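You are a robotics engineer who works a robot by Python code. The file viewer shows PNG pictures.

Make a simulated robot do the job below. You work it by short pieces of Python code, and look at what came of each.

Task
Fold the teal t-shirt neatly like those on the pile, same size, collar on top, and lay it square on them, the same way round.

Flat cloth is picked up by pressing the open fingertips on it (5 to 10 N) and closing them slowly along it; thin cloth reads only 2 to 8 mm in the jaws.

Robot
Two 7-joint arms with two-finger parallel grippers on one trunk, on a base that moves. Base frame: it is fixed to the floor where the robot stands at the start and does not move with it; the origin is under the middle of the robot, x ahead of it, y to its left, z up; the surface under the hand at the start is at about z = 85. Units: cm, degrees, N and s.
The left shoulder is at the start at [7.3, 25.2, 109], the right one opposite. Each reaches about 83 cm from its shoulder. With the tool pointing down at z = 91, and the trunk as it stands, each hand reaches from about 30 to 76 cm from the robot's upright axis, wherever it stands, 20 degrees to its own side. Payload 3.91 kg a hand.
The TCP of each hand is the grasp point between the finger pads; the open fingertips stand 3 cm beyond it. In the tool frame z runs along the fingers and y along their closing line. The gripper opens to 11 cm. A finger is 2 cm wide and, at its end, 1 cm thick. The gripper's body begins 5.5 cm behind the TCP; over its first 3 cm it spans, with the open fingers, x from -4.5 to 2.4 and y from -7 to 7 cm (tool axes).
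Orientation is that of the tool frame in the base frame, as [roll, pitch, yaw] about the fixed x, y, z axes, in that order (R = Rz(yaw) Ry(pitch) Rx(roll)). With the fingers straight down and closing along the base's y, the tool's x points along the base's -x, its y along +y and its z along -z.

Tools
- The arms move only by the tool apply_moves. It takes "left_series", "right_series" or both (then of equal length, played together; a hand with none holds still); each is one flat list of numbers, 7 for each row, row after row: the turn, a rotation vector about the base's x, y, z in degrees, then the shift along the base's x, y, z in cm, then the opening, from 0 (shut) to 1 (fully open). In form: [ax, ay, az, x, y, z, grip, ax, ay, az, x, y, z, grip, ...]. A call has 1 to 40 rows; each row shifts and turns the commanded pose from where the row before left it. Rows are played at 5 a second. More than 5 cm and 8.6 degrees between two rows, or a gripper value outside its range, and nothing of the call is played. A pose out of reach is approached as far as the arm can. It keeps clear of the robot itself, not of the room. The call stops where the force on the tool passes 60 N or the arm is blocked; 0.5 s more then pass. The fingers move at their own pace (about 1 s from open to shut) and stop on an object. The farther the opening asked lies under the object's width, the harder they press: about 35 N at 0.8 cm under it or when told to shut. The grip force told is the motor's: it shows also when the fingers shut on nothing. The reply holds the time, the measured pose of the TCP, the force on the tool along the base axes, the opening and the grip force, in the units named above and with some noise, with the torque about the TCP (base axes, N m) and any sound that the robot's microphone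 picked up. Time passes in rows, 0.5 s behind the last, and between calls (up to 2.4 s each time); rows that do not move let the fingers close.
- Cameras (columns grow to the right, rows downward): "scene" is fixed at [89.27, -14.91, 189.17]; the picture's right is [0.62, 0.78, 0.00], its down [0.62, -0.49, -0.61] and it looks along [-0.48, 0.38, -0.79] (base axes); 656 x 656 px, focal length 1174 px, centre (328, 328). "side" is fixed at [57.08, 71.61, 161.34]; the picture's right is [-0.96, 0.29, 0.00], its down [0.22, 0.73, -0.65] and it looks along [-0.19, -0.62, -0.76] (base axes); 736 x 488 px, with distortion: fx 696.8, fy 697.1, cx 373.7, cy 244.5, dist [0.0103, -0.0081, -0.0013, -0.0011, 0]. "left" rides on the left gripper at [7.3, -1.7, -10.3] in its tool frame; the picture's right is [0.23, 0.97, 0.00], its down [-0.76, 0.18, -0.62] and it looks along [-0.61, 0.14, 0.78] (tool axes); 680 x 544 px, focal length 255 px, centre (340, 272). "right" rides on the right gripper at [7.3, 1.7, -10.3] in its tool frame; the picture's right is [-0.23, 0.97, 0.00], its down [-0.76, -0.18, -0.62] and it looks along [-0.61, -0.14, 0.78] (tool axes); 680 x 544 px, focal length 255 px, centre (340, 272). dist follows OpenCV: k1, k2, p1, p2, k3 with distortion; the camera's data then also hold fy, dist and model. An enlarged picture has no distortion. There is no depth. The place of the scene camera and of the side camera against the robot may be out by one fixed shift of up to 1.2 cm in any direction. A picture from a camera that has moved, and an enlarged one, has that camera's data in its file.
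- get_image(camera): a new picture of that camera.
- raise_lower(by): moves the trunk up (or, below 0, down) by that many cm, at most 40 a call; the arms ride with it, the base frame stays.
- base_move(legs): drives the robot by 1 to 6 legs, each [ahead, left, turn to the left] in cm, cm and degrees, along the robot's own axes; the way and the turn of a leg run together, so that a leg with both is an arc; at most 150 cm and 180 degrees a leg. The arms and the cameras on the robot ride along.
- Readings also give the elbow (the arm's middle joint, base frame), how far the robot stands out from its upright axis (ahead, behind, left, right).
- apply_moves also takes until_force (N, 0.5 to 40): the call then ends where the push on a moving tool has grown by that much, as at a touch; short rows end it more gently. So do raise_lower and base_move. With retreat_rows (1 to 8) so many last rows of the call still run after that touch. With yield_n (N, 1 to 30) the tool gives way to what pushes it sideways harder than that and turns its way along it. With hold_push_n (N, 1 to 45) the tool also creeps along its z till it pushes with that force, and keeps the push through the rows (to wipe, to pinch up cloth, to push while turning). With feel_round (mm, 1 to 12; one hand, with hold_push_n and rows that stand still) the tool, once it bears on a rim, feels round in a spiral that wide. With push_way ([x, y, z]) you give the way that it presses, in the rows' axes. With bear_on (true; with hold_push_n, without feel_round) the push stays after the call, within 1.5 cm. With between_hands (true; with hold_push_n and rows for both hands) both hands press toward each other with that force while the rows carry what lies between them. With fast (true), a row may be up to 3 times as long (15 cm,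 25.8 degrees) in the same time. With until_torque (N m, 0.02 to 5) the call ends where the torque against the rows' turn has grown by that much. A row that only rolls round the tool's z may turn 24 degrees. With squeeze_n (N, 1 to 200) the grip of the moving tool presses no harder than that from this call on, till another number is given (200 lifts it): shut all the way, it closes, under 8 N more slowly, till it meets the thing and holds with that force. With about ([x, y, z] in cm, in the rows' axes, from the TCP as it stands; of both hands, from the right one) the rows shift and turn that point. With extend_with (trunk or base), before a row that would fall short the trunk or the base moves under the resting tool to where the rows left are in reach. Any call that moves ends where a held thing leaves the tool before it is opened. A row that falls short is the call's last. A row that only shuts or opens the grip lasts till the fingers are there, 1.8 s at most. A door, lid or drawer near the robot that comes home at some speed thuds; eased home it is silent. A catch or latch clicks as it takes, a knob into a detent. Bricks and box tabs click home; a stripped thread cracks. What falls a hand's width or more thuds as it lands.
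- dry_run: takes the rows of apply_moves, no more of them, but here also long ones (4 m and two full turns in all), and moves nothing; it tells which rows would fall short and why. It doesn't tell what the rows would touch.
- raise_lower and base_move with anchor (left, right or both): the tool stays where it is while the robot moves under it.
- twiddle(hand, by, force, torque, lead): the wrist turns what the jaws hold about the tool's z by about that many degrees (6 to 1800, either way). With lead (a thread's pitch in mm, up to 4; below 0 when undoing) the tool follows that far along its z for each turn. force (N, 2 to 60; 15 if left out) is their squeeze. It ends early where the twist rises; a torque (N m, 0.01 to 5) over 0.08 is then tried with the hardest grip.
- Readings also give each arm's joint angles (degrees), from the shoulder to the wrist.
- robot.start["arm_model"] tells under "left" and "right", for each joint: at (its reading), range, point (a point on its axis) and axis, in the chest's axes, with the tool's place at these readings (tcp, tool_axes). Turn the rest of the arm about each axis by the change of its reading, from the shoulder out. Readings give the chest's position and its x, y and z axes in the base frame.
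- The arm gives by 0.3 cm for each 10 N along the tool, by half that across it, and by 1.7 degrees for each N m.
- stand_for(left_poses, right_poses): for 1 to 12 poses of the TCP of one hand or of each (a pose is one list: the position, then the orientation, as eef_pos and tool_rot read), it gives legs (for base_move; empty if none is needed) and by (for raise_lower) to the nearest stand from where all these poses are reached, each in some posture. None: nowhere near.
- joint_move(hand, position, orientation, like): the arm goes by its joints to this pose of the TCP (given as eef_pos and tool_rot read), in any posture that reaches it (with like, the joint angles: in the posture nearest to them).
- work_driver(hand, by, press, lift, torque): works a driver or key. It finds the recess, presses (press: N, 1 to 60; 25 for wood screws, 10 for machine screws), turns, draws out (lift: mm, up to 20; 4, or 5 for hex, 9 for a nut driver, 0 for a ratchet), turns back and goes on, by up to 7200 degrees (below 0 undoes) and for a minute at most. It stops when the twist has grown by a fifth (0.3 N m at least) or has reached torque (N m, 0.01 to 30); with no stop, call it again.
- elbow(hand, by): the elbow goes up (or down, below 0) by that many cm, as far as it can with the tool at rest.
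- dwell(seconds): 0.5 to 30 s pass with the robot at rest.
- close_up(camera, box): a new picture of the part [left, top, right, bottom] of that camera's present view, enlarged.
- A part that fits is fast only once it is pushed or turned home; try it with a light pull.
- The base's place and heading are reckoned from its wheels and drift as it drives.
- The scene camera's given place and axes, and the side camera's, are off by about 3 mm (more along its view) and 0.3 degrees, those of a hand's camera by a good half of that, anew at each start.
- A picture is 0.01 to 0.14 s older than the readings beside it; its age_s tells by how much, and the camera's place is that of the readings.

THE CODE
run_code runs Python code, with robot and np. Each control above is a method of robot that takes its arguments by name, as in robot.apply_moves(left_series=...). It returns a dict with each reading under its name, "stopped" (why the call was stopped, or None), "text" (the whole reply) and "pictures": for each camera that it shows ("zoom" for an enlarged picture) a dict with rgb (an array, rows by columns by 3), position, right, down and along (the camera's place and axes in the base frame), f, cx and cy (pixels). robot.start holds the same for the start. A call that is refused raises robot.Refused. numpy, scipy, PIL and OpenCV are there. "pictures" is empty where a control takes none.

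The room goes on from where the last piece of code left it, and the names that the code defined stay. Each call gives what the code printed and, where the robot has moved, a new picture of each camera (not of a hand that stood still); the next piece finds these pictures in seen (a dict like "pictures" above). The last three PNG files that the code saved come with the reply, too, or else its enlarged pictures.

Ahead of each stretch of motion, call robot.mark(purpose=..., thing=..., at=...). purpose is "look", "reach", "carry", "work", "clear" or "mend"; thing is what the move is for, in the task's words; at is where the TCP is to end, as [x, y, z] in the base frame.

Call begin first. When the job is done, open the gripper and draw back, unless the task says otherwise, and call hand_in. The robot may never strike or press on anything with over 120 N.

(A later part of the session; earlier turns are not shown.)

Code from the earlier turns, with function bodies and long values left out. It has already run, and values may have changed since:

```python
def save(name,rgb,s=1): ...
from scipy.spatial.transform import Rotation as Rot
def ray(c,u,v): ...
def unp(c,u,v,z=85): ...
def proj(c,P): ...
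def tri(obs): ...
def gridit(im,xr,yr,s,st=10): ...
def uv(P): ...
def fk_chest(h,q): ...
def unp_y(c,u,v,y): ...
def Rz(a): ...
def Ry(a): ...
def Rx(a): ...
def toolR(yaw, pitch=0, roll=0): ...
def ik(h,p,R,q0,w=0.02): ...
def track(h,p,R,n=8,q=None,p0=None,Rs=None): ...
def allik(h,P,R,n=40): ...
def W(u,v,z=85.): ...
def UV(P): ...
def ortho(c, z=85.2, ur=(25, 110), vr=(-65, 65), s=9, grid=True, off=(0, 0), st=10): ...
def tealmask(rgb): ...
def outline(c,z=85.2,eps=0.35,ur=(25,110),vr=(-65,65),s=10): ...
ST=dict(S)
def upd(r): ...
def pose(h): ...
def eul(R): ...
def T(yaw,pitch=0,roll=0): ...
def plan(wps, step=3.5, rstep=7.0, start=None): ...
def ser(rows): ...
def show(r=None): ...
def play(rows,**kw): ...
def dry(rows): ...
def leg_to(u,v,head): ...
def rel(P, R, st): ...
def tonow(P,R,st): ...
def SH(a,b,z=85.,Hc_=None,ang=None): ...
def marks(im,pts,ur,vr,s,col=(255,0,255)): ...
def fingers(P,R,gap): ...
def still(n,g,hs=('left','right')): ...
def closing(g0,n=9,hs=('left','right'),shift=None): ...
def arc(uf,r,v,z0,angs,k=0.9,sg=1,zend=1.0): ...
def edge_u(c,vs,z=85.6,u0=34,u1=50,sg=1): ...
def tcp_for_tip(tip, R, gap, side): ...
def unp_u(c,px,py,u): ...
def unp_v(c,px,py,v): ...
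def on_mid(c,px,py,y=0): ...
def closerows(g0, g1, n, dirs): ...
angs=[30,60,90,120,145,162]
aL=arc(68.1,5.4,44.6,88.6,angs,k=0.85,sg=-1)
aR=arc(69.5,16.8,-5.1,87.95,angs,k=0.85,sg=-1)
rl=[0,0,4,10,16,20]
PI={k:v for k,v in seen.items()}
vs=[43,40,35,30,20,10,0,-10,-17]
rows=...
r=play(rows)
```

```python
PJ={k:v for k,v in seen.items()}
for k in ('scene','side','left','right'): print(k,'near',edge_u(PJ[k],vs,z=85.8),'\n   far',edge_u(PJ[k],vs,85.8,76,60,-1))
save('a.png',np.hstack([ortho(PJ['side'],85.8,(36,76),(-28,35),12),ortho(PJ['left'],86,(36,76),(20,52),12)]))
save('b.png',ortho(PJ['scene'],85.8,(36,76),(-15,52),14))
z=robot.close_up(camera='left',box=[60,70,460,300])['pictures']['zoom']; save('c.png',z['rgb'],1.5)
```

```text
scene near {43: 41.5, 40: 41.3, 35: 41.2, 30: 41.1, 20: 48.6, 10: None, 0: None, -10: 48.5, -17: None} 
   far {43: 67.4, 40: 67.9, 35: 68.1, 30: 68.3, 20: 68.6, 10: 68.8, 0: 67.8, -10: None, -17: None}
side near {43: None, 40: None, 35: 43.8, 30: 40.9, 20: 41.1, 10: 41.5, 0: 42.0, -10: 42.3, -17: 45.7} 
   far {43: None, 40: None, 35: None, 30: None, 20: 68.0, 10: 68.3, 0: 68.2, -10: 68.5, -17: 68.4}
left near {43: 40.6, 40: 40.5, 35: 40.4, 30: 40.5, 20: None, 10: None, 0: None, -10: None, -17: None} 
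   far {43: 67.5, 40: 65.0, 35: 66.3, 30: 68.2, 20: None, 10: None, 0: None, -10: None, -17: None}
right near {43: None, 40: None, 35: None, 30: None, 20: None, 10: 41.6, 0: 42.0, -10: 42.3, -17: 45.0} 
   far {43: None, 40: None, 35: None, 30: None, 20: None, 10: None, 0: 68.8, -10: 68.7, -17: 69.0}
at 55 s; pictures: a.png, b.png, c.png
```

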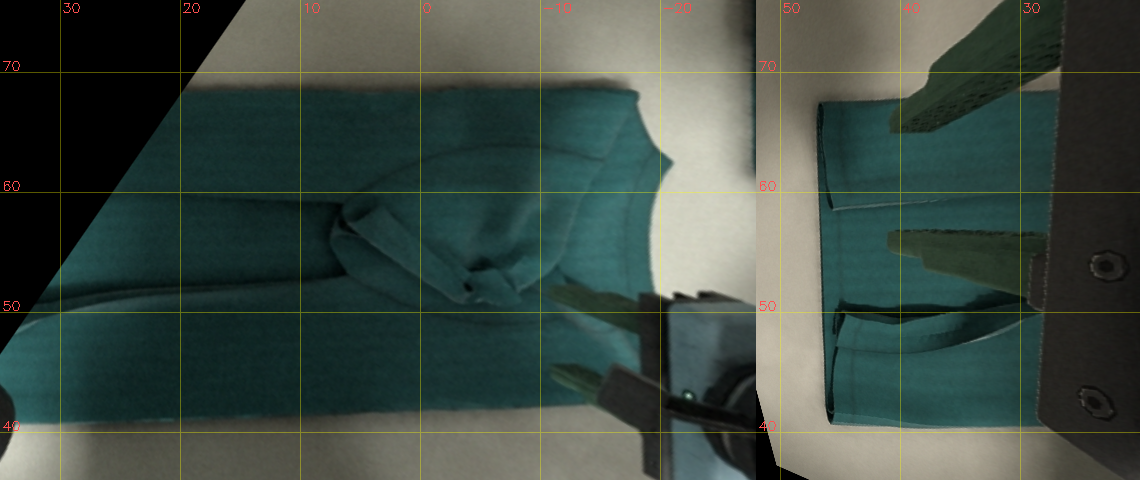

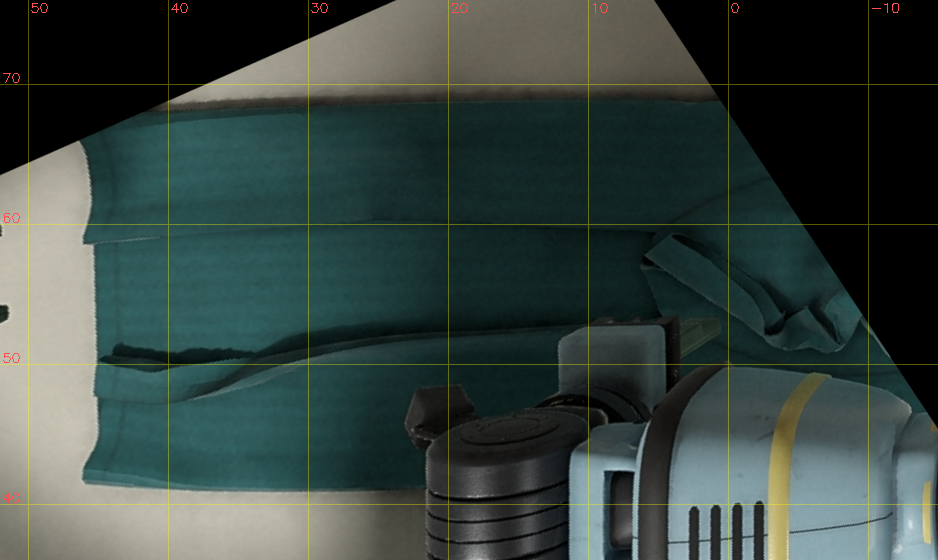

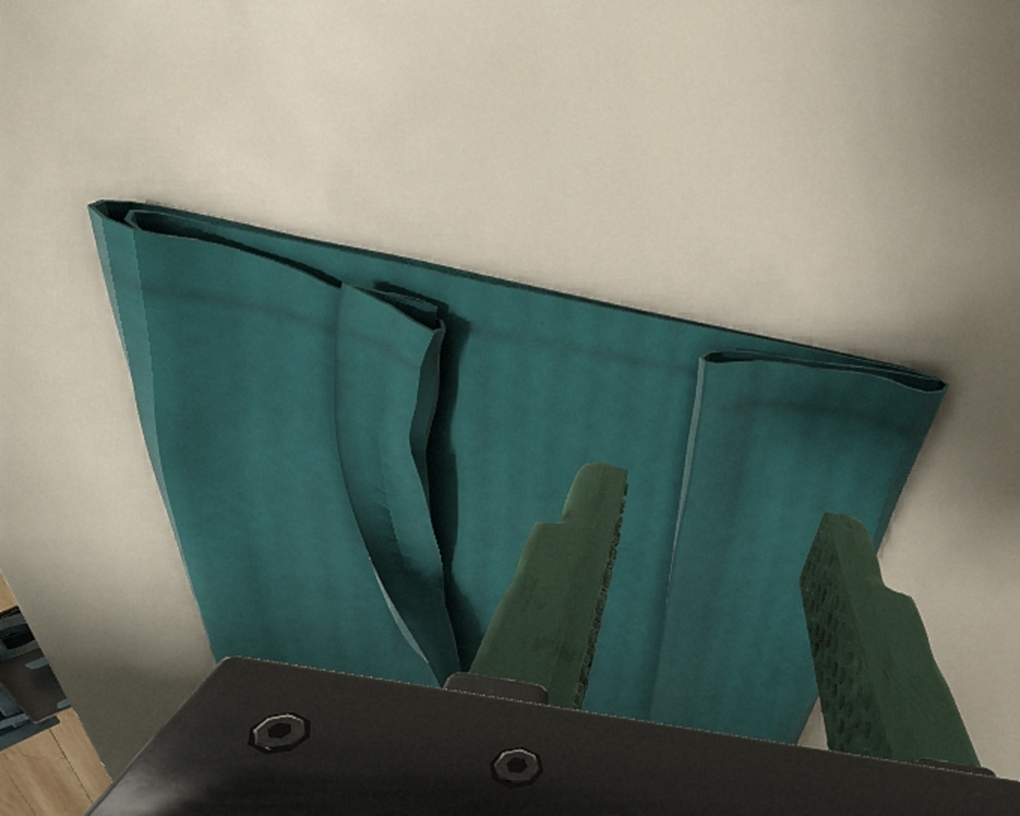

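```python
def longrows(seqs):
    # seqs: {hand:[(P,R,stance)]}, one long row per pose, seen from the present stance
    out={}
    for h,sq in seqs.items():
        p,R=pose(h); rows=[]
        for P,Rr,st in sq:
            P2,R2=tonow(P,Rr,st) if st is not None else (np.array(P),Rr)
            rows.append([*np.degrees(Rot.from_matrix(R2@R.T).as_rotvec()),*(P2-p),0.3]); p,R=P2,R2
        out[h]=np.array(rows)
    return out
def ikcheck(seqs):
    for h,sq in seqs.items():
        q=np.array(ST[h+'_joint angles'])
        for P,R,st in sq:
            p,Rr=rel(P,R,st); q,e,pts=track(h,p,Rr,5,q); el=Rz(18+st[2])@pts[3]+np.r_[W(st[0],st[1])[:2],0]
            print(h[0],np.round(UV(P),1),'rel',np.round(p),np.round(q),round(e,2),'elbow',np.round(UV(el)))
def TV(yaw,tilt):
    # tool with given yaw, fingers leaning toward +v by tilt
    return Rot.from_rotvec(np.radians(tilt)*W(1,0,0)).as_matrix()@T(yaw)
print(UV(TV(0,20)[:,2]))
for sa,sb in [((7,13,12),(7,-23,12)),((9,13,15),(9,-23,15))]:
    seqs={'left':[(W(61,45,99),T(-135),sa),(W(64,44,96),T(-179),sa),(W(64,44,89),T(-179),sa),(W(64.2,30,109),T(-179),sa),(W(64.5,-6,109),T(-179),sb),(W(65,-18,92),TV(-179,25),sb)],
          'right':[(W(48,20,101),T(-45),sa),(W(44.6,43,96),T(1),sa),(W(44.6,43,89),T(1),sa),(W(44.8,30,109),T(1),sa),(W(45,-6,109),T(1),sb),(W(45.6,-18,92),TV(1,25),sb)]}
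    ikcheck(seqs); print(dry(longrows(seqs)))
```

```text
[-1.38777878e-17  3.42020143e-01 -9.39692621e-01]
l [61. 45. 99.] rel [59. 20. 99.] [ 129.   32.  -88.   79.   96.  -98. -100.] 0.0 elbow [ 34.  60. 113.]
l [64. 44. 96.] rel [62. 18. 96.] [ 126.   27.  -88.   71.   93.  -96. -147.] 0.0 elbow [ 37.  58. 112.]
l [64. 44. 89.] rel [62. 18. 89.] [ 120.   27.  -90.   72.   90.  -89. -147.] 0.0 elbow [ 36.  58. 109.]
l [ 64.2  30.  109. ] rel [ 59.   5. 109.] [ 137.    7.  -83.   57.  100. -106. -139.] 0.0 elbow [ 40.  47. 119.]
l [ 64.5  -6.  109. ] rel [ 60.   5. 109.] [ 137.    6.  -84.   55.   99. -106. -140.] 0.0 elbow [ 40.  10. 119.]
l [ 65. -18.  92.] rel [58. -7. 92.] [ 121.  -23.  -91.   34.   74. -107. -137.] 0.29 elbow [ 41.  -6. 109.]
r [ 48.  20. 101.] rel [ 42.  -2. 101.] [135.  17. -86. 107. -75.  94. -33.] 0.0 elbow [ 52. -11. 117.]
r [44.6 43.  96. ] rel [43. 22. 96.] [130. -23. -90.  60. -81.  90. -86.] 0.69 elbow [ 44.  11. 114.]
r [44.6 43.  89. ] rel [43. 22. 89.] [119. -23. -90.  61. -92.  89. -85.] 0.6 elbow [ 45.  11. 108.]
r [ 44.8  30.  109. ] rel [ 41.   9. 109.] [135.  -3. -73.  85. -76. 107. -76.] 0.0 elbow [ 49.   1. 118.]
r [ 45.  -6. 109.] rel [ 41.   9. 109.] [135.  -3. -73.  85. -76. 107. -77.] 0.0 elbow [ 49. -35. 118.]
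r [ 45.6 -18.   92. ] rel [39. -3. 92.] [ 108.   34.  -76.  129. -101.   77.  -75.] 0.0 elbow [ 51. -56. 103.]
left hand would fall short: row 6 (row 6: the arm would meet the robot's body; short by 5.6 cm and 7.0 degrees; no clear posture reaches the last pose from here; it does with the base 10.0 cm ahead and 0.0 to the left; it does with the tool turned by [4.0, -13.0, -6.0] degrees about the base axes; with extend_with the robot looks for a place from which the rows are in reach)
right hand would fall short: row 2, 3, 4 (row 2: the arm would meet the robot's body; short by 6.3 cm and 13.0 degrees; another posture of the arm reaches the last pose; with extend_with the robot looks for a place from which the rows are in reach)
l [61. 45. 99.] rel [59. 17. 99.] [129.  30. -87.  81.  96. -98. -99.] 0.0 elbow [ 35.  61. 113.]
l [64. 44. 96.] rel [61. 16. 96.] [ 126.   25.  -88.   73.   93.  -95. -146.] 0.0 elbow [ 37.  58. 112.]
l [64. 44. 89.] rel [61. 16. 89.] [ 120.   25.  -90.   74.   89.  -89. -145.] 0.0 elbow [ 37.  59. 109.]
l [ 64.2  30.  109. ] rel [ 58.   2. 109.] [ 137.    5.  -83.   59.  100. -106. -137.] 0.0 elbow [ 40.  47. 119.]
l [ 64.5  -6.  109. ] rel [ 58.   2. 109.] [ 137.    4.  -83.   58.  100. -106. -138.] 0.0 elbow [ 40.  11. 119.]
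l [ 65. -18.  92.] rel [ 55. -10.  92.] [ 121.  -23.  -90.   41.   74. -108. -133.] 0.6 elbow [ 42.  -4. 109.]
r [ 48.  20. 101.] rel [ 39.  -3. 101.] [135.  21. -86. 113. -74.  93. -27.] 0.0 elbow [ 55. -10. 117.]
r [44.6 43.  96. ] rel [42. 20. 96.] [129. -21. -89.  65. -82.  92. -80.] 0.0 elbow [ 47.  12. 114.]
r [44.6 43.  89. ] rel [42. 20. 89.] [123. -21. -95.  66. -86.  86. -79.] 0.0 elbow [ 48.  12. 110.]
r [ 44.8  30.  109. ] rel [ 39.   7. 109.] [140.   1. -78.  91. -70. 102. -72.] 0.0 elbow [ 52.   1. 121.]
r [ 45.  -6. 109.] rel [ 39.   7. 109.] [140.   1. -78.  91. -70. 102. -72.] 0.0 elbow [ 52. -35. 121.]
r [ 45.6 -18.   92. ] rel [37. -5. 92.] [ 115.   38.  -84.  135. -101.   72.  -68.] 0.0 elbow [ 54. -56. 107.]
left hand would fall short: row 6 (row 6: the arm would meet the robot's body; short by 6.8 cm and 8.0 degrees; no clear posture reaches the last pose from here; it does with the base 0.0 cm ahead and -10.0 to the left; it does with the tool turned by [-8.0, -12.0, -5.0] degrees about the base axes; with extend_with the robot looks for a place from which the rows are in reach)
right hand would fall short: row 2, 3, 4 (row 2: the arm would meet the robot's body; short by 4.3 cm and 9.0 degrees; another posture of the arm reaches the last pose; with extend_with the robot looks for a place from which the rows are in reach)
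at 55 s; pictures: scene, side
```

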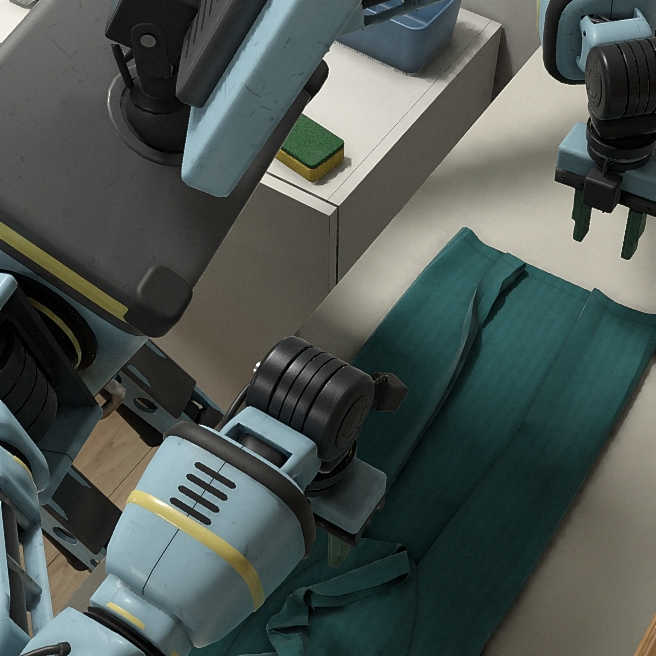

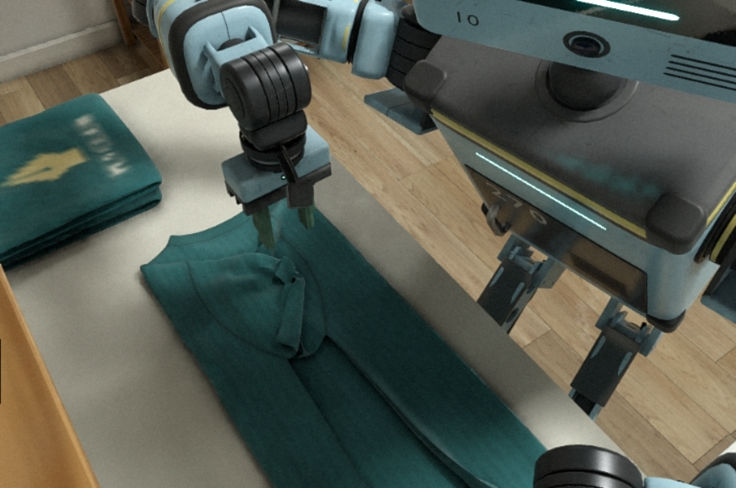

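```python
def short(t): 
    import re
    return ' | '.join(l[:170] for l in t.split('\n'))
for yl in (1,-179):
  for sa,sm,sb,t1 in [((10,11,38),(10,-21,38),(9,-34,30),10),((8,10,30),(8,-22,30),(8,-33,27),10)]:
    ym=-45 if yl==1 else -135
    seqs={'left':[(W(50,48,99),T(ym),sa),(W(44.6,43,96),T(yl),sa),(W(44.6,43,89),T(yl),sa),(W(44.8,31,107),TV(yl,t1),sa),(W(45.2,-1,107),TV(yl,t1),sb),(W(45.6,-18,92),TV(yl,25),sb)],
          'right':[(W(66,15,101),T(-135),sa),(W(64,44,96),T(-179),sa),(W(64,44,89),T(-179),sa),(W(64.2,32,107),TV(-179,t1),sa),(W(64.6,0,107),TV(-179,t1),sb),(W(65,-17,92),TV(-179,25),sb)]}
    print(yl,sa,sb)
    if yl==1: ikcheck(seqs)
    print(short(dry(longrows(seqs))))
```

```text
1 (10, 11, 38) (9, -34, 30)
l [50. 48. 99.] rel [54.  5. 99.] [130.  16. -89.  82.  99. -95. -16.] 0.0 elbow [ 22.  60. 115.]
l [44.6 43.  96. ] rel [47.  4. 96.] [131.  20. -92. 101. 100. -90.  44.] 0.0 elbow [ 20.  62. 115.]
l [44.6 43.  89. ] rel [47.  4. 89.] [125.  20. -97. 102.  93. -84.  45.] 0.0 elbow [ 20.  62. 111.]
l [ 44.8  31.  107. ] rel [ 40.  -6. 107.] [ 144.    0.  -85.   94.  109. -102.   57.] 0.0 elbow [ 26.  52. 123.]
l [ 45.2  -1.  107. ] rel [ 48.  10. 107.] [ 142.   25.  -88.  100.  104. -104.   46.] 0.0 elbow [ 22.  16. 121.]
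l [ 45.6 -18.   92. ] rel [40. -4. 92.] [ 134.   -7. -101.   99.   94. -100.   74.] 0.0 elbow [ 34.   2. 116.]
r [ 66.  15. 101.] rel [ 47. -31. 101.] [140.  61. -94. 111. -77.  98.  43.] 0.0 elbow [ 62. -15. 115.]
r [64. 44. 96.] rel [63. -7. 96.] [131.  10. -98.  59. -78.  90.  85.] 0.0 elbow [ 59.  14. 114.]
r [64. 44. 89.] rel [63. -7. 89.] [ 125.   10. -100.   60.  -82.   84.   86.] 0.0 elbow [ 59.  14. 111.]
r [ 64.2  32.  107. ] rel [ 56. -17. 107.] [141.  36. -91.  90. -74.  91.  92.] 0.0 elbow [ 63.  -1. 119.]
r [ 64.6   0.  107. ] rel [ 65.   2. 107.] [137.  -8. -91.  30. -75.  93.  68.] 0.01 elbow [ 51. -30. 118.]
r [ 65. -17.  92.] rel [ 57. -13.  92.] [124.  41. -94.  99. -87.  63.  87.] 0.0 elbow [ 61. -56. 110.]
every row is in reach
1 (8, 10, 30) (8, -33, 27)
l [50. 48. 99.] rel [55. 12. 99.] [130.  26. -89.  87.  99. -96. -14.] 0.0 elbow [ 22.  61. 114.]
l [44.6 43.  96. ] rel [48. 10. 96.] [130.  30. -92. 104.  99. -91.  46.] 0.0 elbow [ 21.  62. 114.]
l [44.6 43.  89. ] rel [48. 10. 89.] [124.  30. -96. 105.  92. -85.  46.] 0.0 elbow [ 21.  63. 111.]
l [ 44.8  31.  107. ] rel [ 42.  -0. 107.] [ 144.    9.  -86.   97.  109. -103.   60.] 0.0 elbow [ 27.  53. 122.]
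l [ 45.2  -1.  107. ] rel [ 48.  12. 107.] [ 142.   27.  -88.  101.  105. -105.   49.] 0.0 elbow [ 23.  17. 121.]
l [ 45.6 -18.   92. ] rel [40. -4. 92.] [ 133.   -5. -101.   98.   95. -100.   75.] 0.0 elbow [ 34.   2. 116.]
r [ 66.  15. 101.] rel [ 53. -25. 101.] [138.  46. -95.  97. -77.  96.  37.] 0.0 elbow [ 59. -15. 116.]
r [64. 44. 96.] rel [65.  1. 96.] [127. -18. -98.  14. -78.  94.  61.] 0.05 elbow [ 47.  18. 112.]
r [64. 44. 89.] rel [65.  1. 89.] [ 121.  -15. -100.   21.  -80.   87.   64.] 0.0 elbow [ 48.  17. 109.]
r [ 64.2  32.  107. ] rel [ 60.  -9. 107.] [139.  21. -91.  73. -73.  90.  82.] 0.0 elbow [ 58.  -1. 119.]
r [ 64.6   0.  107. ] rel [ 65.   4. 107.] [137. -18. -92.  12. -74.  95.  58.] 0.2 elbow [ 46. -27. 118.]
r [ 65. -17.  92.] rel [ 58. -12.  92.] [124.  38. -94.  95. -85.  63.  83.] 0.0 elbow [ 59. -55. 110.]
right hand would fall short: row 2, 3, 5 (row 2: the arm would meet the robot's body; short by 0.6 cm and 1.0 degrees; another posture of the arm reaches the last pose; w
-179 (10, 11, 38) (9, -34, 30)
every row is in reach
-179 (8, 10, 30) (8, -33, 27)
right hand would fall short: row 2, 3, 5 (row 2: the arm would meet the robot's body; short by 0.6 cm and 1.0 degrees; another posture of the arm reaches the last pose; w
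at 55 s; pictures: scene, side
```

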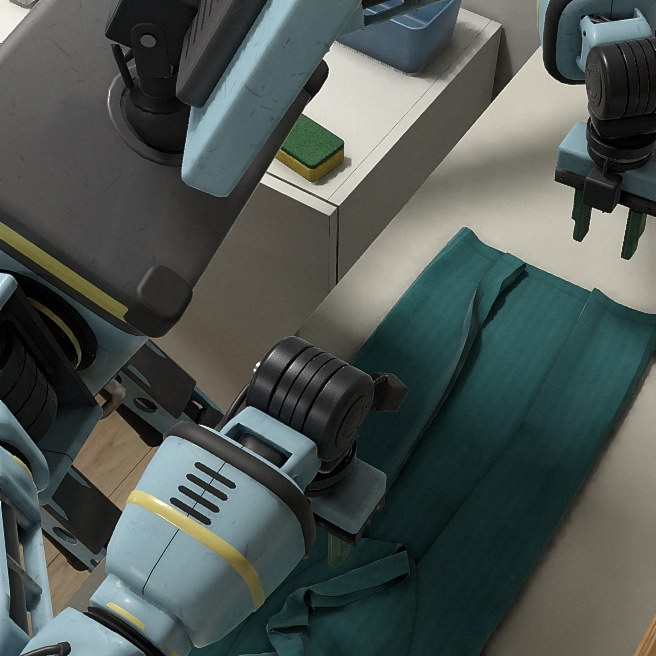

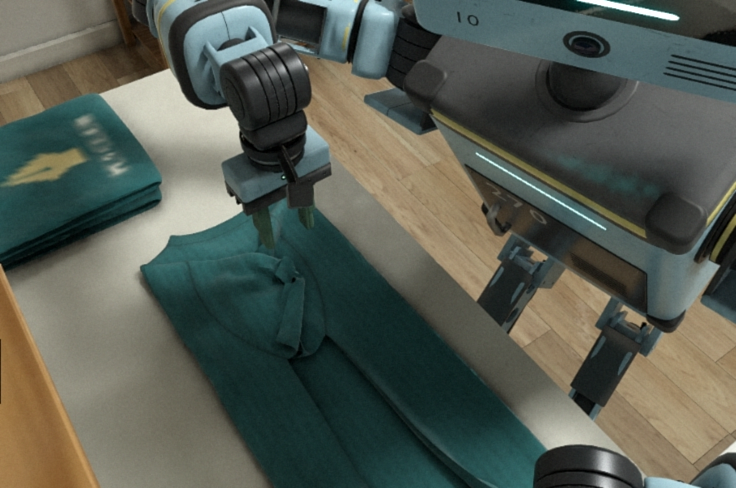

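```python
sa,sb=(10,11,38),(9,-34,30); t1=10
seqs={'left':[(W(50,48,99),T(-45),sa),(W(44.4,43,96),T(1),sa),(W(44.4,43,89),T(1),sa),(W(44.6,31,107),TV(1,t1),sa),(W(45.0,-1,107),TV(1,t1),sb),(W(45.4,-18,92),TV(1,25),sb),(W(45.4,-6,93),T(0),sb),(W(46,-2,89),T(-45),sb),(W(44,0,89),T(-90),sb)],
      'right':[(W(66,15,101),T(-45),sa),(W(64.2,44,96),T(1),sa),(W(64.2,44,89),T(1),sa),(W(64.4,32,107),TV(1,t1),sa),(W(64.8,0,107),TV(1,t1),sb),(W(65.2,-17,92),TV(1,25),sb),(W(65,-6,93),T(0),sb),(W(60,-16,89),T(-45),sb),(W(44,-20,89),T(-90),sb)]}
ikcheck(seqs); print(short(dry(longrows(seqs))))
```

```text
l [50. 48. 99.] rel [54.  5. 99.] [130.  16. -89.  82.  99. -95. -16.] 0.0 elbow [ 22.  60. 115.]
l [44.4 43.  96. ] rel [47.  4. 96.] [131.  20. -92. 101. 100. -90.  44.] 0.0 elbow [ 20.  62. 115.]
l [44.4 43.  89. ] rel [47.  4. 89.] [125.  20. -97. 102.  93. -84.  45.] 0.0 elbow [ 20.  62. 111.]
l [ 44.6  31.  107. ] rel [ 40.  -6. 107.] [ 144.    1.  -85.   94.  109. -102.   57.] 0.0 elbow [ 26.  52. 123.]
l [ 45.  -1. 107.] rel [ 48.  11. 107.] [ 142.   25.  -88.  100.  104. -104.   46.] 0.0 elbow [ 22.  16. 121.]
l [ 45.4 -18.   92. ] rel [40. -4. 92.] [ 134.   -6. -101.   99.   94. -100.   74.] 0.0 elbow [ 34.   2. 116.]
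l [45.4 -6.  93. ] rel [46.  6. 93.] [128.  24. -94. 107.  97. -87.  53.] 0.0 elbow [ 24.  17. 113.]
l [46. -2. 89.] rel [48.  9. 89.] [124.  28. -96. 105.  92. -85.   2.] 0.0 elbow [ 23.  18. 111.]
l [44.  0. 89.] rel [47. 12. 89.] [124.  33. -96. 109.  91. -85. -44.] 0.0 elbow [ 20.  20. 110.]
r [ 66.  15. 101.] rel [ 47. -31. 101.] [135.  61. -89. 111. -78. 101. -46.] 0.0 elbow [ 63. -15. 114.]
r [64.2 44.  96. ] rel [63. -7. 96.] [127.  10. -91.  58. -85.  94. -95.] 0.0 elbow [ 59.  14. 113.]
r [64.2 44.  89. ] rel [63. -7. 89.] [121.  11. -93.  60. -88.  88. -94.] 0.0 elbow [ 59.  14. 109.]
r [ 64.4  32.  107. ] rel [ 56. -17. 107.] [135.  36. -83.  89. -78.  96. -87.] 0.0 elbow [ 64.  -1. 117.]
r [ 64.8   0.  107. ] rel [ 65.   2. 107.] [ 136.   -8.  -85.   29.  -81.   95. -112.] 0.01 elbow [ 51. -30. 118.]
r [ 65.2 -17.   92. ] rel [ 57. -13.  92.] [117.  41. -85.  99. -91.  68. -93.] 0.0 elbow [ 61. -56. 108.]
r [65. -6. 93.] rel [62. -4. 93.] [ 124.    6.  -91.   56.  -86.   91. -100.] 0.0 elbow [ 57. -36. 111.]
r [ 60. -16.  89.] rel [ 53. -10.  89.] [122.  26. -94.  93. -89.  87. -38.] 0.0 elbow [ 61. -47. 110.]
r [ 44. -20.  89.] rel [37. -5. 89.] [123.  24. -94. 123. -90.  86.  38.] 0.0 elbow [ 61. -46. 110.]
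every row is in reach
at 55 s; pictures: scene, side
```

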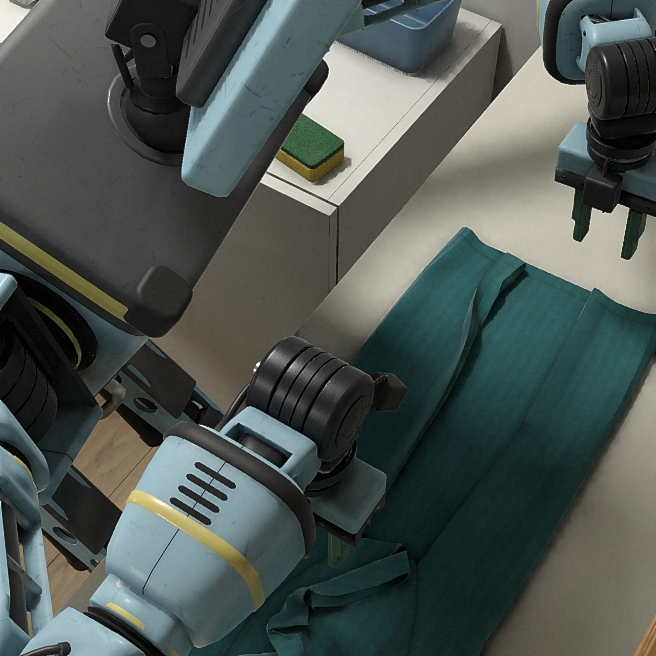

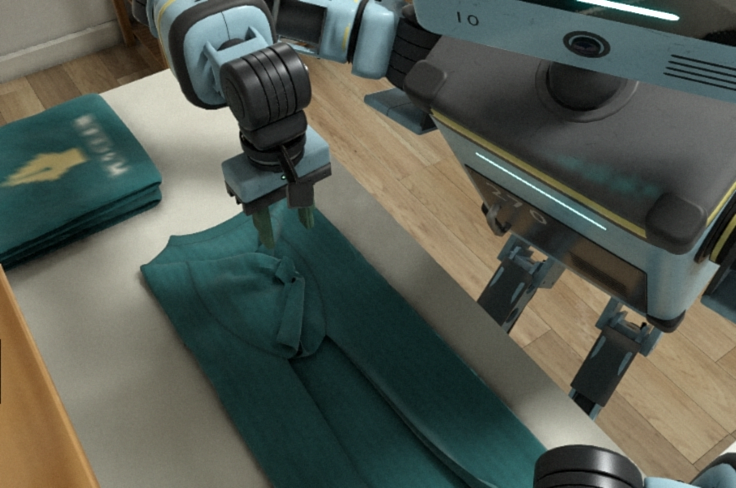

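```python
robot.mark(purpose='reach',thing='teal t-shirt, both hem corners',at=[float(x) for x in W(44.4,43,89)])
r=upd(robot.base_move(legs=[leg_to(*sa)],anchor='left')); show(r)
g36=3.6/11
rows=plan({'left':[(W(50,44.5,98.5),T(-40),0.37),(W(44.4,43.4,95),T(1),g36)],'right':[(W(62,30,100),T(-30),0.37),(W(64.6,44.3,95),T(1),g36)]})
t=dry(rows); print(len(rows['left']),t)
if 'short' not in t:
    r=play(rows); show(r)
```

```text
left uvz [57.44 45.74 98.96] rot [174.7, 0.3, 110.1] F [0.0, 0.0, 0.0] gap 4.39 gf 0.0 q [128.   2. -86.  63.  93. -92. -66.] elbow [ 26.  55. 114.]
right uvz [ 51.8   15.83 100.97] rot [-179.9, 0.0, 136.3] F [-0.1, 0.4, -0.1] gap 4.45 gf 0.0 q [138.  58. -87. 134. -70.  96.  -1.] elbow [ 63. -13. 116.]
t 59.9 base uv [ 9.9 11.1] head 39.2 chest [9.04, 18.14, 110.32] [64.0, 30.0, 31.0, 58.0]
13 every row is in reach
left uvz [44.36 43.36 95.01] rot [179.8, 0.0, -161.1] F [0.3, 0.1, 0.0] gap 3.47 gf 0.2 q [127.  19. -90. 100.  97. -91.  43.] elbow [ 20.  62. 113.]
right uvz [64.5  44.35 95.06] rot [180.0, 0.0, -161.0] F [-0.1, 0.1, -0.1] gap 3.54 gf 0.0 q [125.  11. -90.  58. -86.  93. -95.] elbow [ 59.  14. 112.]
t 63.2 base uv [ 9.9 11.1] head 39.2 chest [9.01, 18.17, 110.27] [68.0, 30.0, 39.0, 35.0]
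at 63 s; pictures: scene, right, left, side
```

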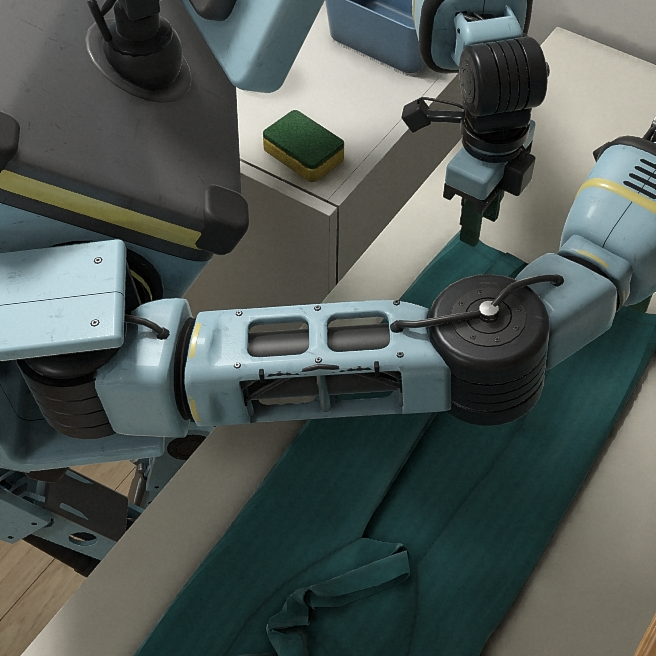

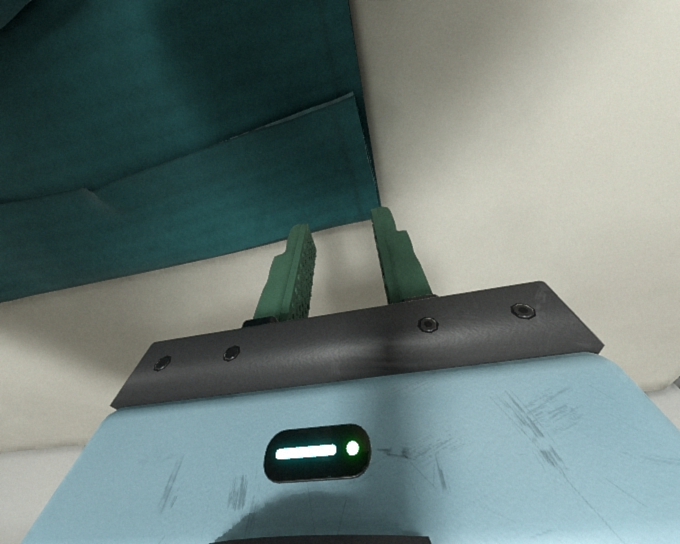

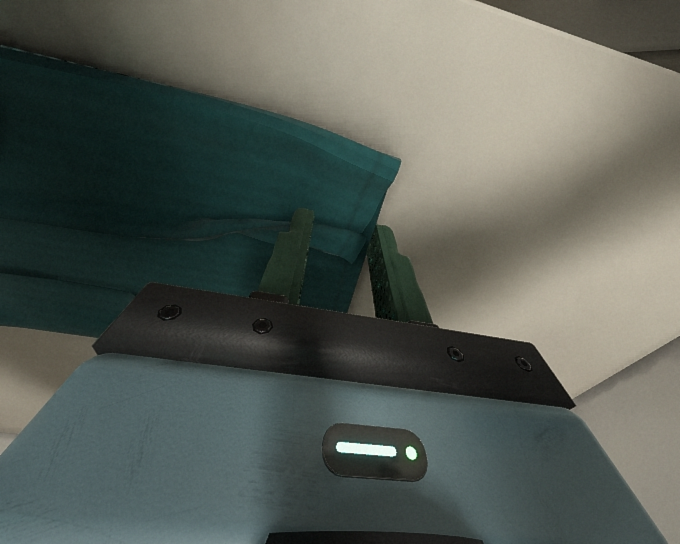

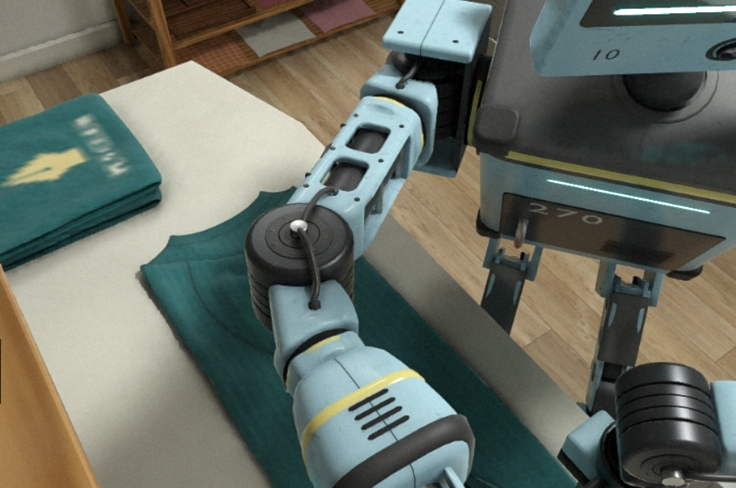

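```python
PK={k:v for k,v in seen.items()}
gl,gr=W(44.4,43.4,89),W(63.6,44.3,88.4)
ur,vr=(32,57),(28,52)
a=marks(ortho(seen['left'],86.1,ur,vr,25,st=5),fingers(gl,T(1),3.5),ur,vr,25)
ur,vr=(50,75),(28,52)
b_=marks(ortho(seen['right'],85.5,ur,vr,25,st=5),fingers(gr,T(1),3.5),ur,vr,25)
im=np.hstack([a,b_]).astype(float); save('a.png',np.clip(im*1.5,0,255))
```

```text
at 63 s; pictures: a.png
```

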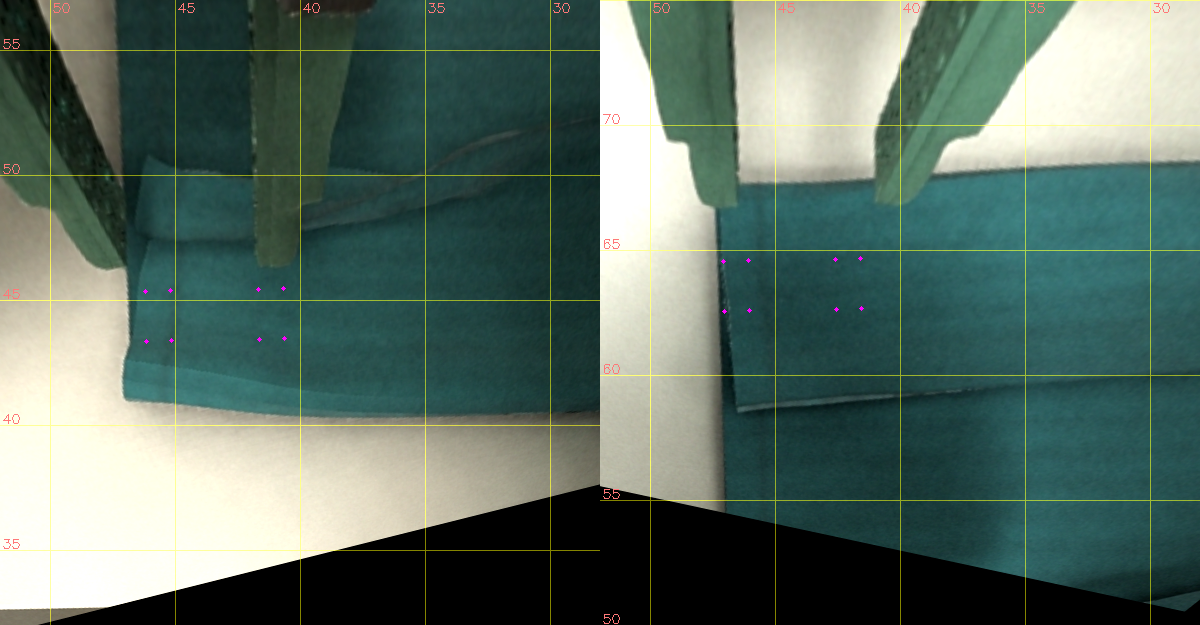

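```python
rows=plan({'left':[(W(44.5,43.9,89.6),T(1),g36)],'right':[(W(63.8,44.3,89.0),T(1),g36)]},step=2.2)
r=play(rows)
r=play(still(6,g36),hold_push_n=7); show(r)
if min(ST['left_wrist_force'][2],ST['right_wrist_force'][2])<5:
    r=play(still(4,g36),hold_push_n=7); show(r)
dirs={'left':-T(1)[:,1],'right':-T(1)[:,1]}; print(UV(dirs['left']))
if min(ST['left_wrist_force'][2],ST['right_wrist_force'][2])>=5:
    rows=closerows(3.55,1.3,7,dirs); r2=closerows(1.3,0,1,dirs)
    for h in rows: r2[h][:,3:6]*=0.65; rows[h]=np.vstack([rows[h],r2[h],np.zeros((3,7))])
    r=play(rows,hold_push_n=7); show(r)
    robot.close_up(camera='left',box=[250,140,440,290]); robot.close_up(camera='right',box=[250,140,440,290])
```

```text
left uvz [44.48 43.95 88.95] rot [-179.9, 0.4, -161.1] F [-0.6, 0.5, 7.0] gap 3.47 gf 0.1 q [121.  20. -94. 100.  90. -86.  42.] elbow [ 19.  62. 110.]
right uvz [63.79 44.27 88.33] rot [179.8, 0.2, -161.0] F [0.6, 0.2, 7.1] gap 3.57 gf 0.4 q [120.  12. -93.  61. -90.  87. -93.] elbow [ 60.  14. 109.]
t 65.6 base uv [ 9.9 11.1] head 39.2 chest [8.95, 18.1, 110.32] [68.0, 30.0, 40.0, 36.0]
[ 0.01745241 -0.9998477  -0.        ]
left uvz [44.53 42.58 88.94] rot [179.9, 0.2, -160.9] F [-0.5, 2.1, 6.7] gap 0.48 gf 5.7 q [121.  18. -93. 101.  90. -87.  45.] elbow [ 20.  61. 110.]
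right uvz [63.79 43.04 88.28] rot [179.9, 0.2, -160.9] F [-1.1, 2.0, 7.2] gap 0.37 gf 5.9 q [120.  15. -93.  65. -90.  87. -92.] elbow [ 60.  12. 109.]
t 68.0 base uv [ 9.9 11.1] head 39.2 chest [8.94, 18.14, 110.31] [67.0, 30.0, 38.0, 37.0]
at 68 s; pictures: scene, right, left, side, 120_zoom.png, 121_zoom.png
```

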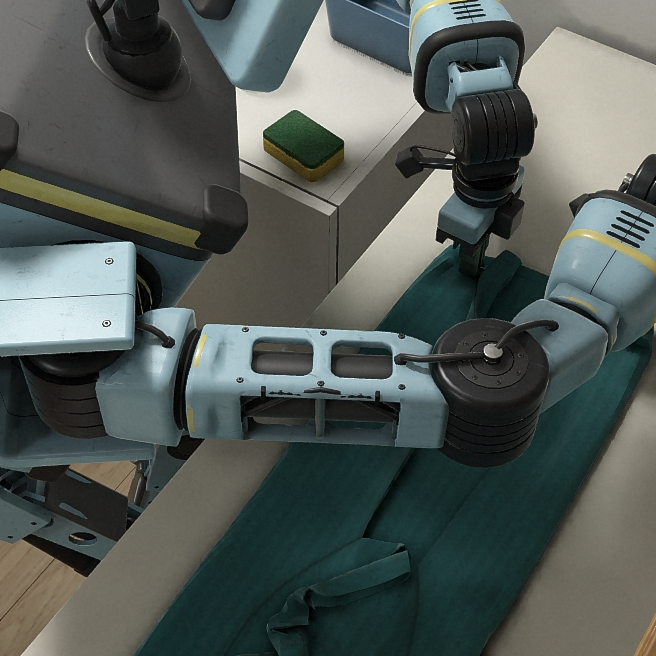

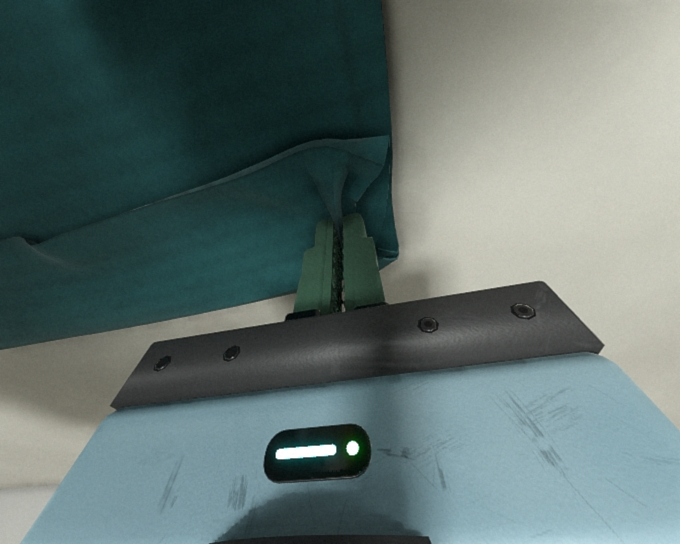

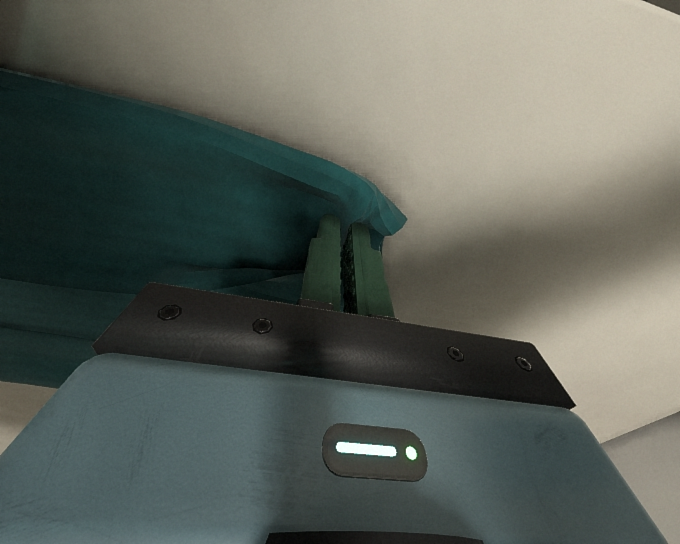

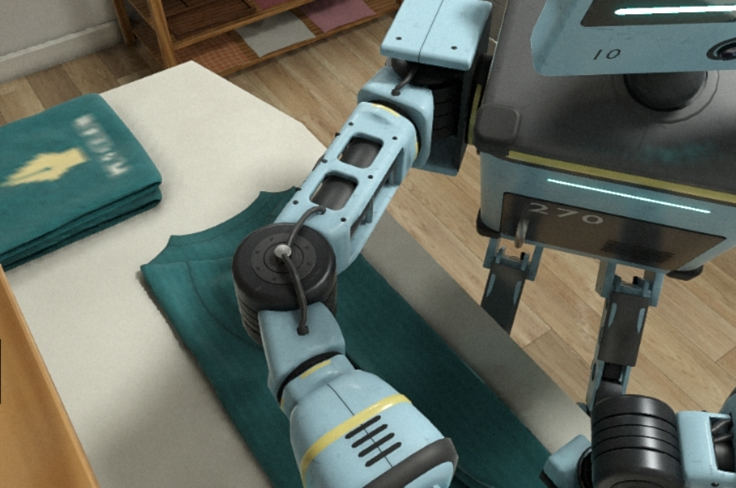

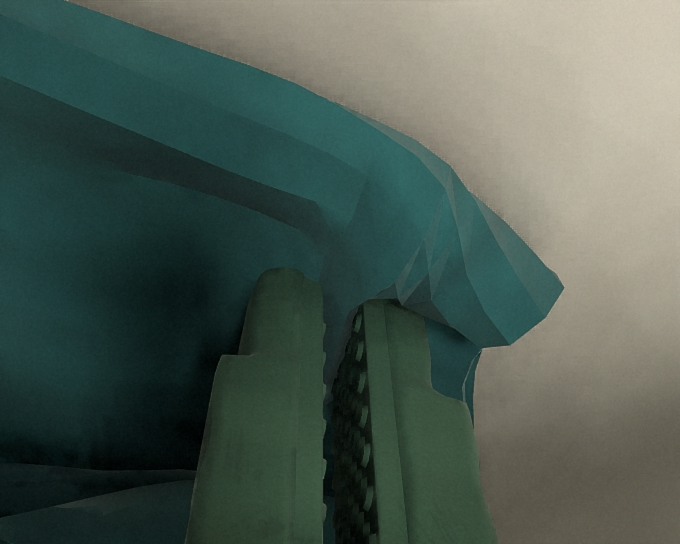

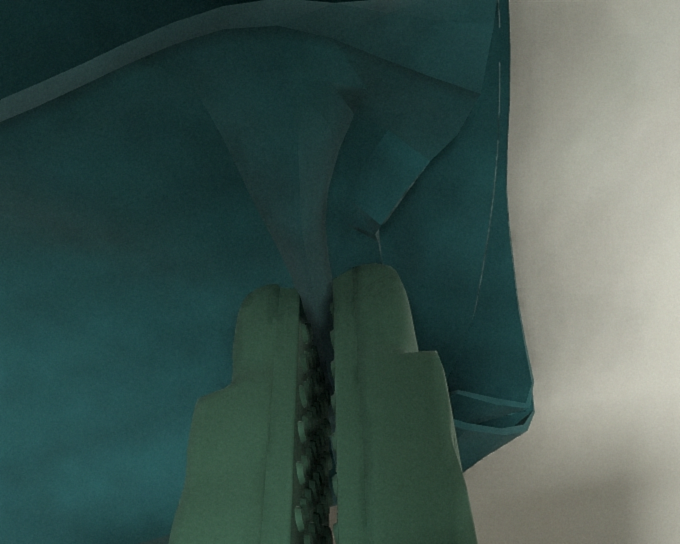

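```python
robot.mark(purpose='mend',thing='teal t-shirt: pinch the hem corners anew, all plies',at=[float(x) for x in W(44.5,45.3,89)])
def edge_pose(E,g,th,R0_,side=-1):
    # E: inner edge of the standing fingertip (on tool side*y); th tilts the other finger down
    ax=R0_[:,0]; Rr=Rot.from_rotvec(np.radians(th)*ax).as_matrix()@R0_
    if (Rr@[0,-side,0])[2]>0: Rr=Rot.from_rotvec(-np.radians(th)*ax).as_matrix()@R0_
    return np.array(E)-Rr@np.array([0,side*g/2,3.0]),Rr
Z4={'left':85.94,'right':85.30}
EE={'left':W(44.5,43.1,Z4['left']),'right':W(63.8,43.4,Z4['right'])}
wps={}
for h in EE:
    p,R=pose(h); up=np.array([0,0,1.])
    wps[h]=[(p+R[:,1]*1.45+up*0.12,T(1),3.4/11),(p+R[:,1]*1.6+up*0.9,T(1),3.7/11),(*edge_pose(EE[h]+up*0.9,4.4,5,T(1)),0.4),(*edge_pose(EE[h]+up*0.4,4.4,5,T(1)),0.4)]
rows=plan(wps,step=0.5,rstep=3); print(len(rows['left']))
r=play(rows); show(r); m0={h:np.array(ST[h+'_moment']) for h in EE}
r=play(still(5,0.4),hold_push_n=7); show(r)
for h in EE: print(h,'moment about u',np.round(UV(np.array(ST[h+'_moment'])-m0[h]),3))
robot.close_up(camera='left',box=[250,140,440,290]); robot.close_up(camera='right',box=[250,140,440,290])
```

```text
9
left uvz [44.44 45.46 88.83] rot [-174.8, -0.2, -161.1] F [0.5, 0.1, 0.7] gap 4.39 gf 0.0 q [119.  23. -91.  98.  93. -86.  37.] elbow [ 18.  63. 109.]
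right uvz [63.78 45.7  88.17] rot [-174.9, -0.2, -161.0] F [0.0, -0.3, 1.0] gap 4.39 gf 0.1 q [120.   4. -94.  48. -89.  92. -98.] elbow [ 57.  17. 109.]
t 70.2 base uv [ 9.9 11.1] head 39.2 chest [9.01, 18.14, 110.3] [70.0, 30.0, 41.0, 32.0]
left uvz [44.43 45.45 88.77] rot [-175.1, -0.1, -161.1] F [0.2, 0.6, 5.8] gap 4.39 gf 0.4 q [119.  23. -91.  98.  92. -86.  37.] elbow [ 18.  63. 108.]
right uvz [63.79 45.66 88.1 ] rot [-175.2, 0.0, -161.0] F [0.4, -1.0, 8.0] gap 4.39 gf 0.1 q [120.   5. -94.  49. -89.  92. -98.] elbow [ 57.  17. 109.]
t 71.5 base uv [ 9.9 11.1] head 39.2 chest [8.97, 18.06, 110.3] [70.0, 30.0, 41.0, 32.0]
left moment about u [ 0.12  -0.018  0.01 ]
right moment about u [ 0.044 -0.025  0.01 ]
at 72 s; pictures: scene, right, left, side, 125_zoom.png, 126_zoom.png
```

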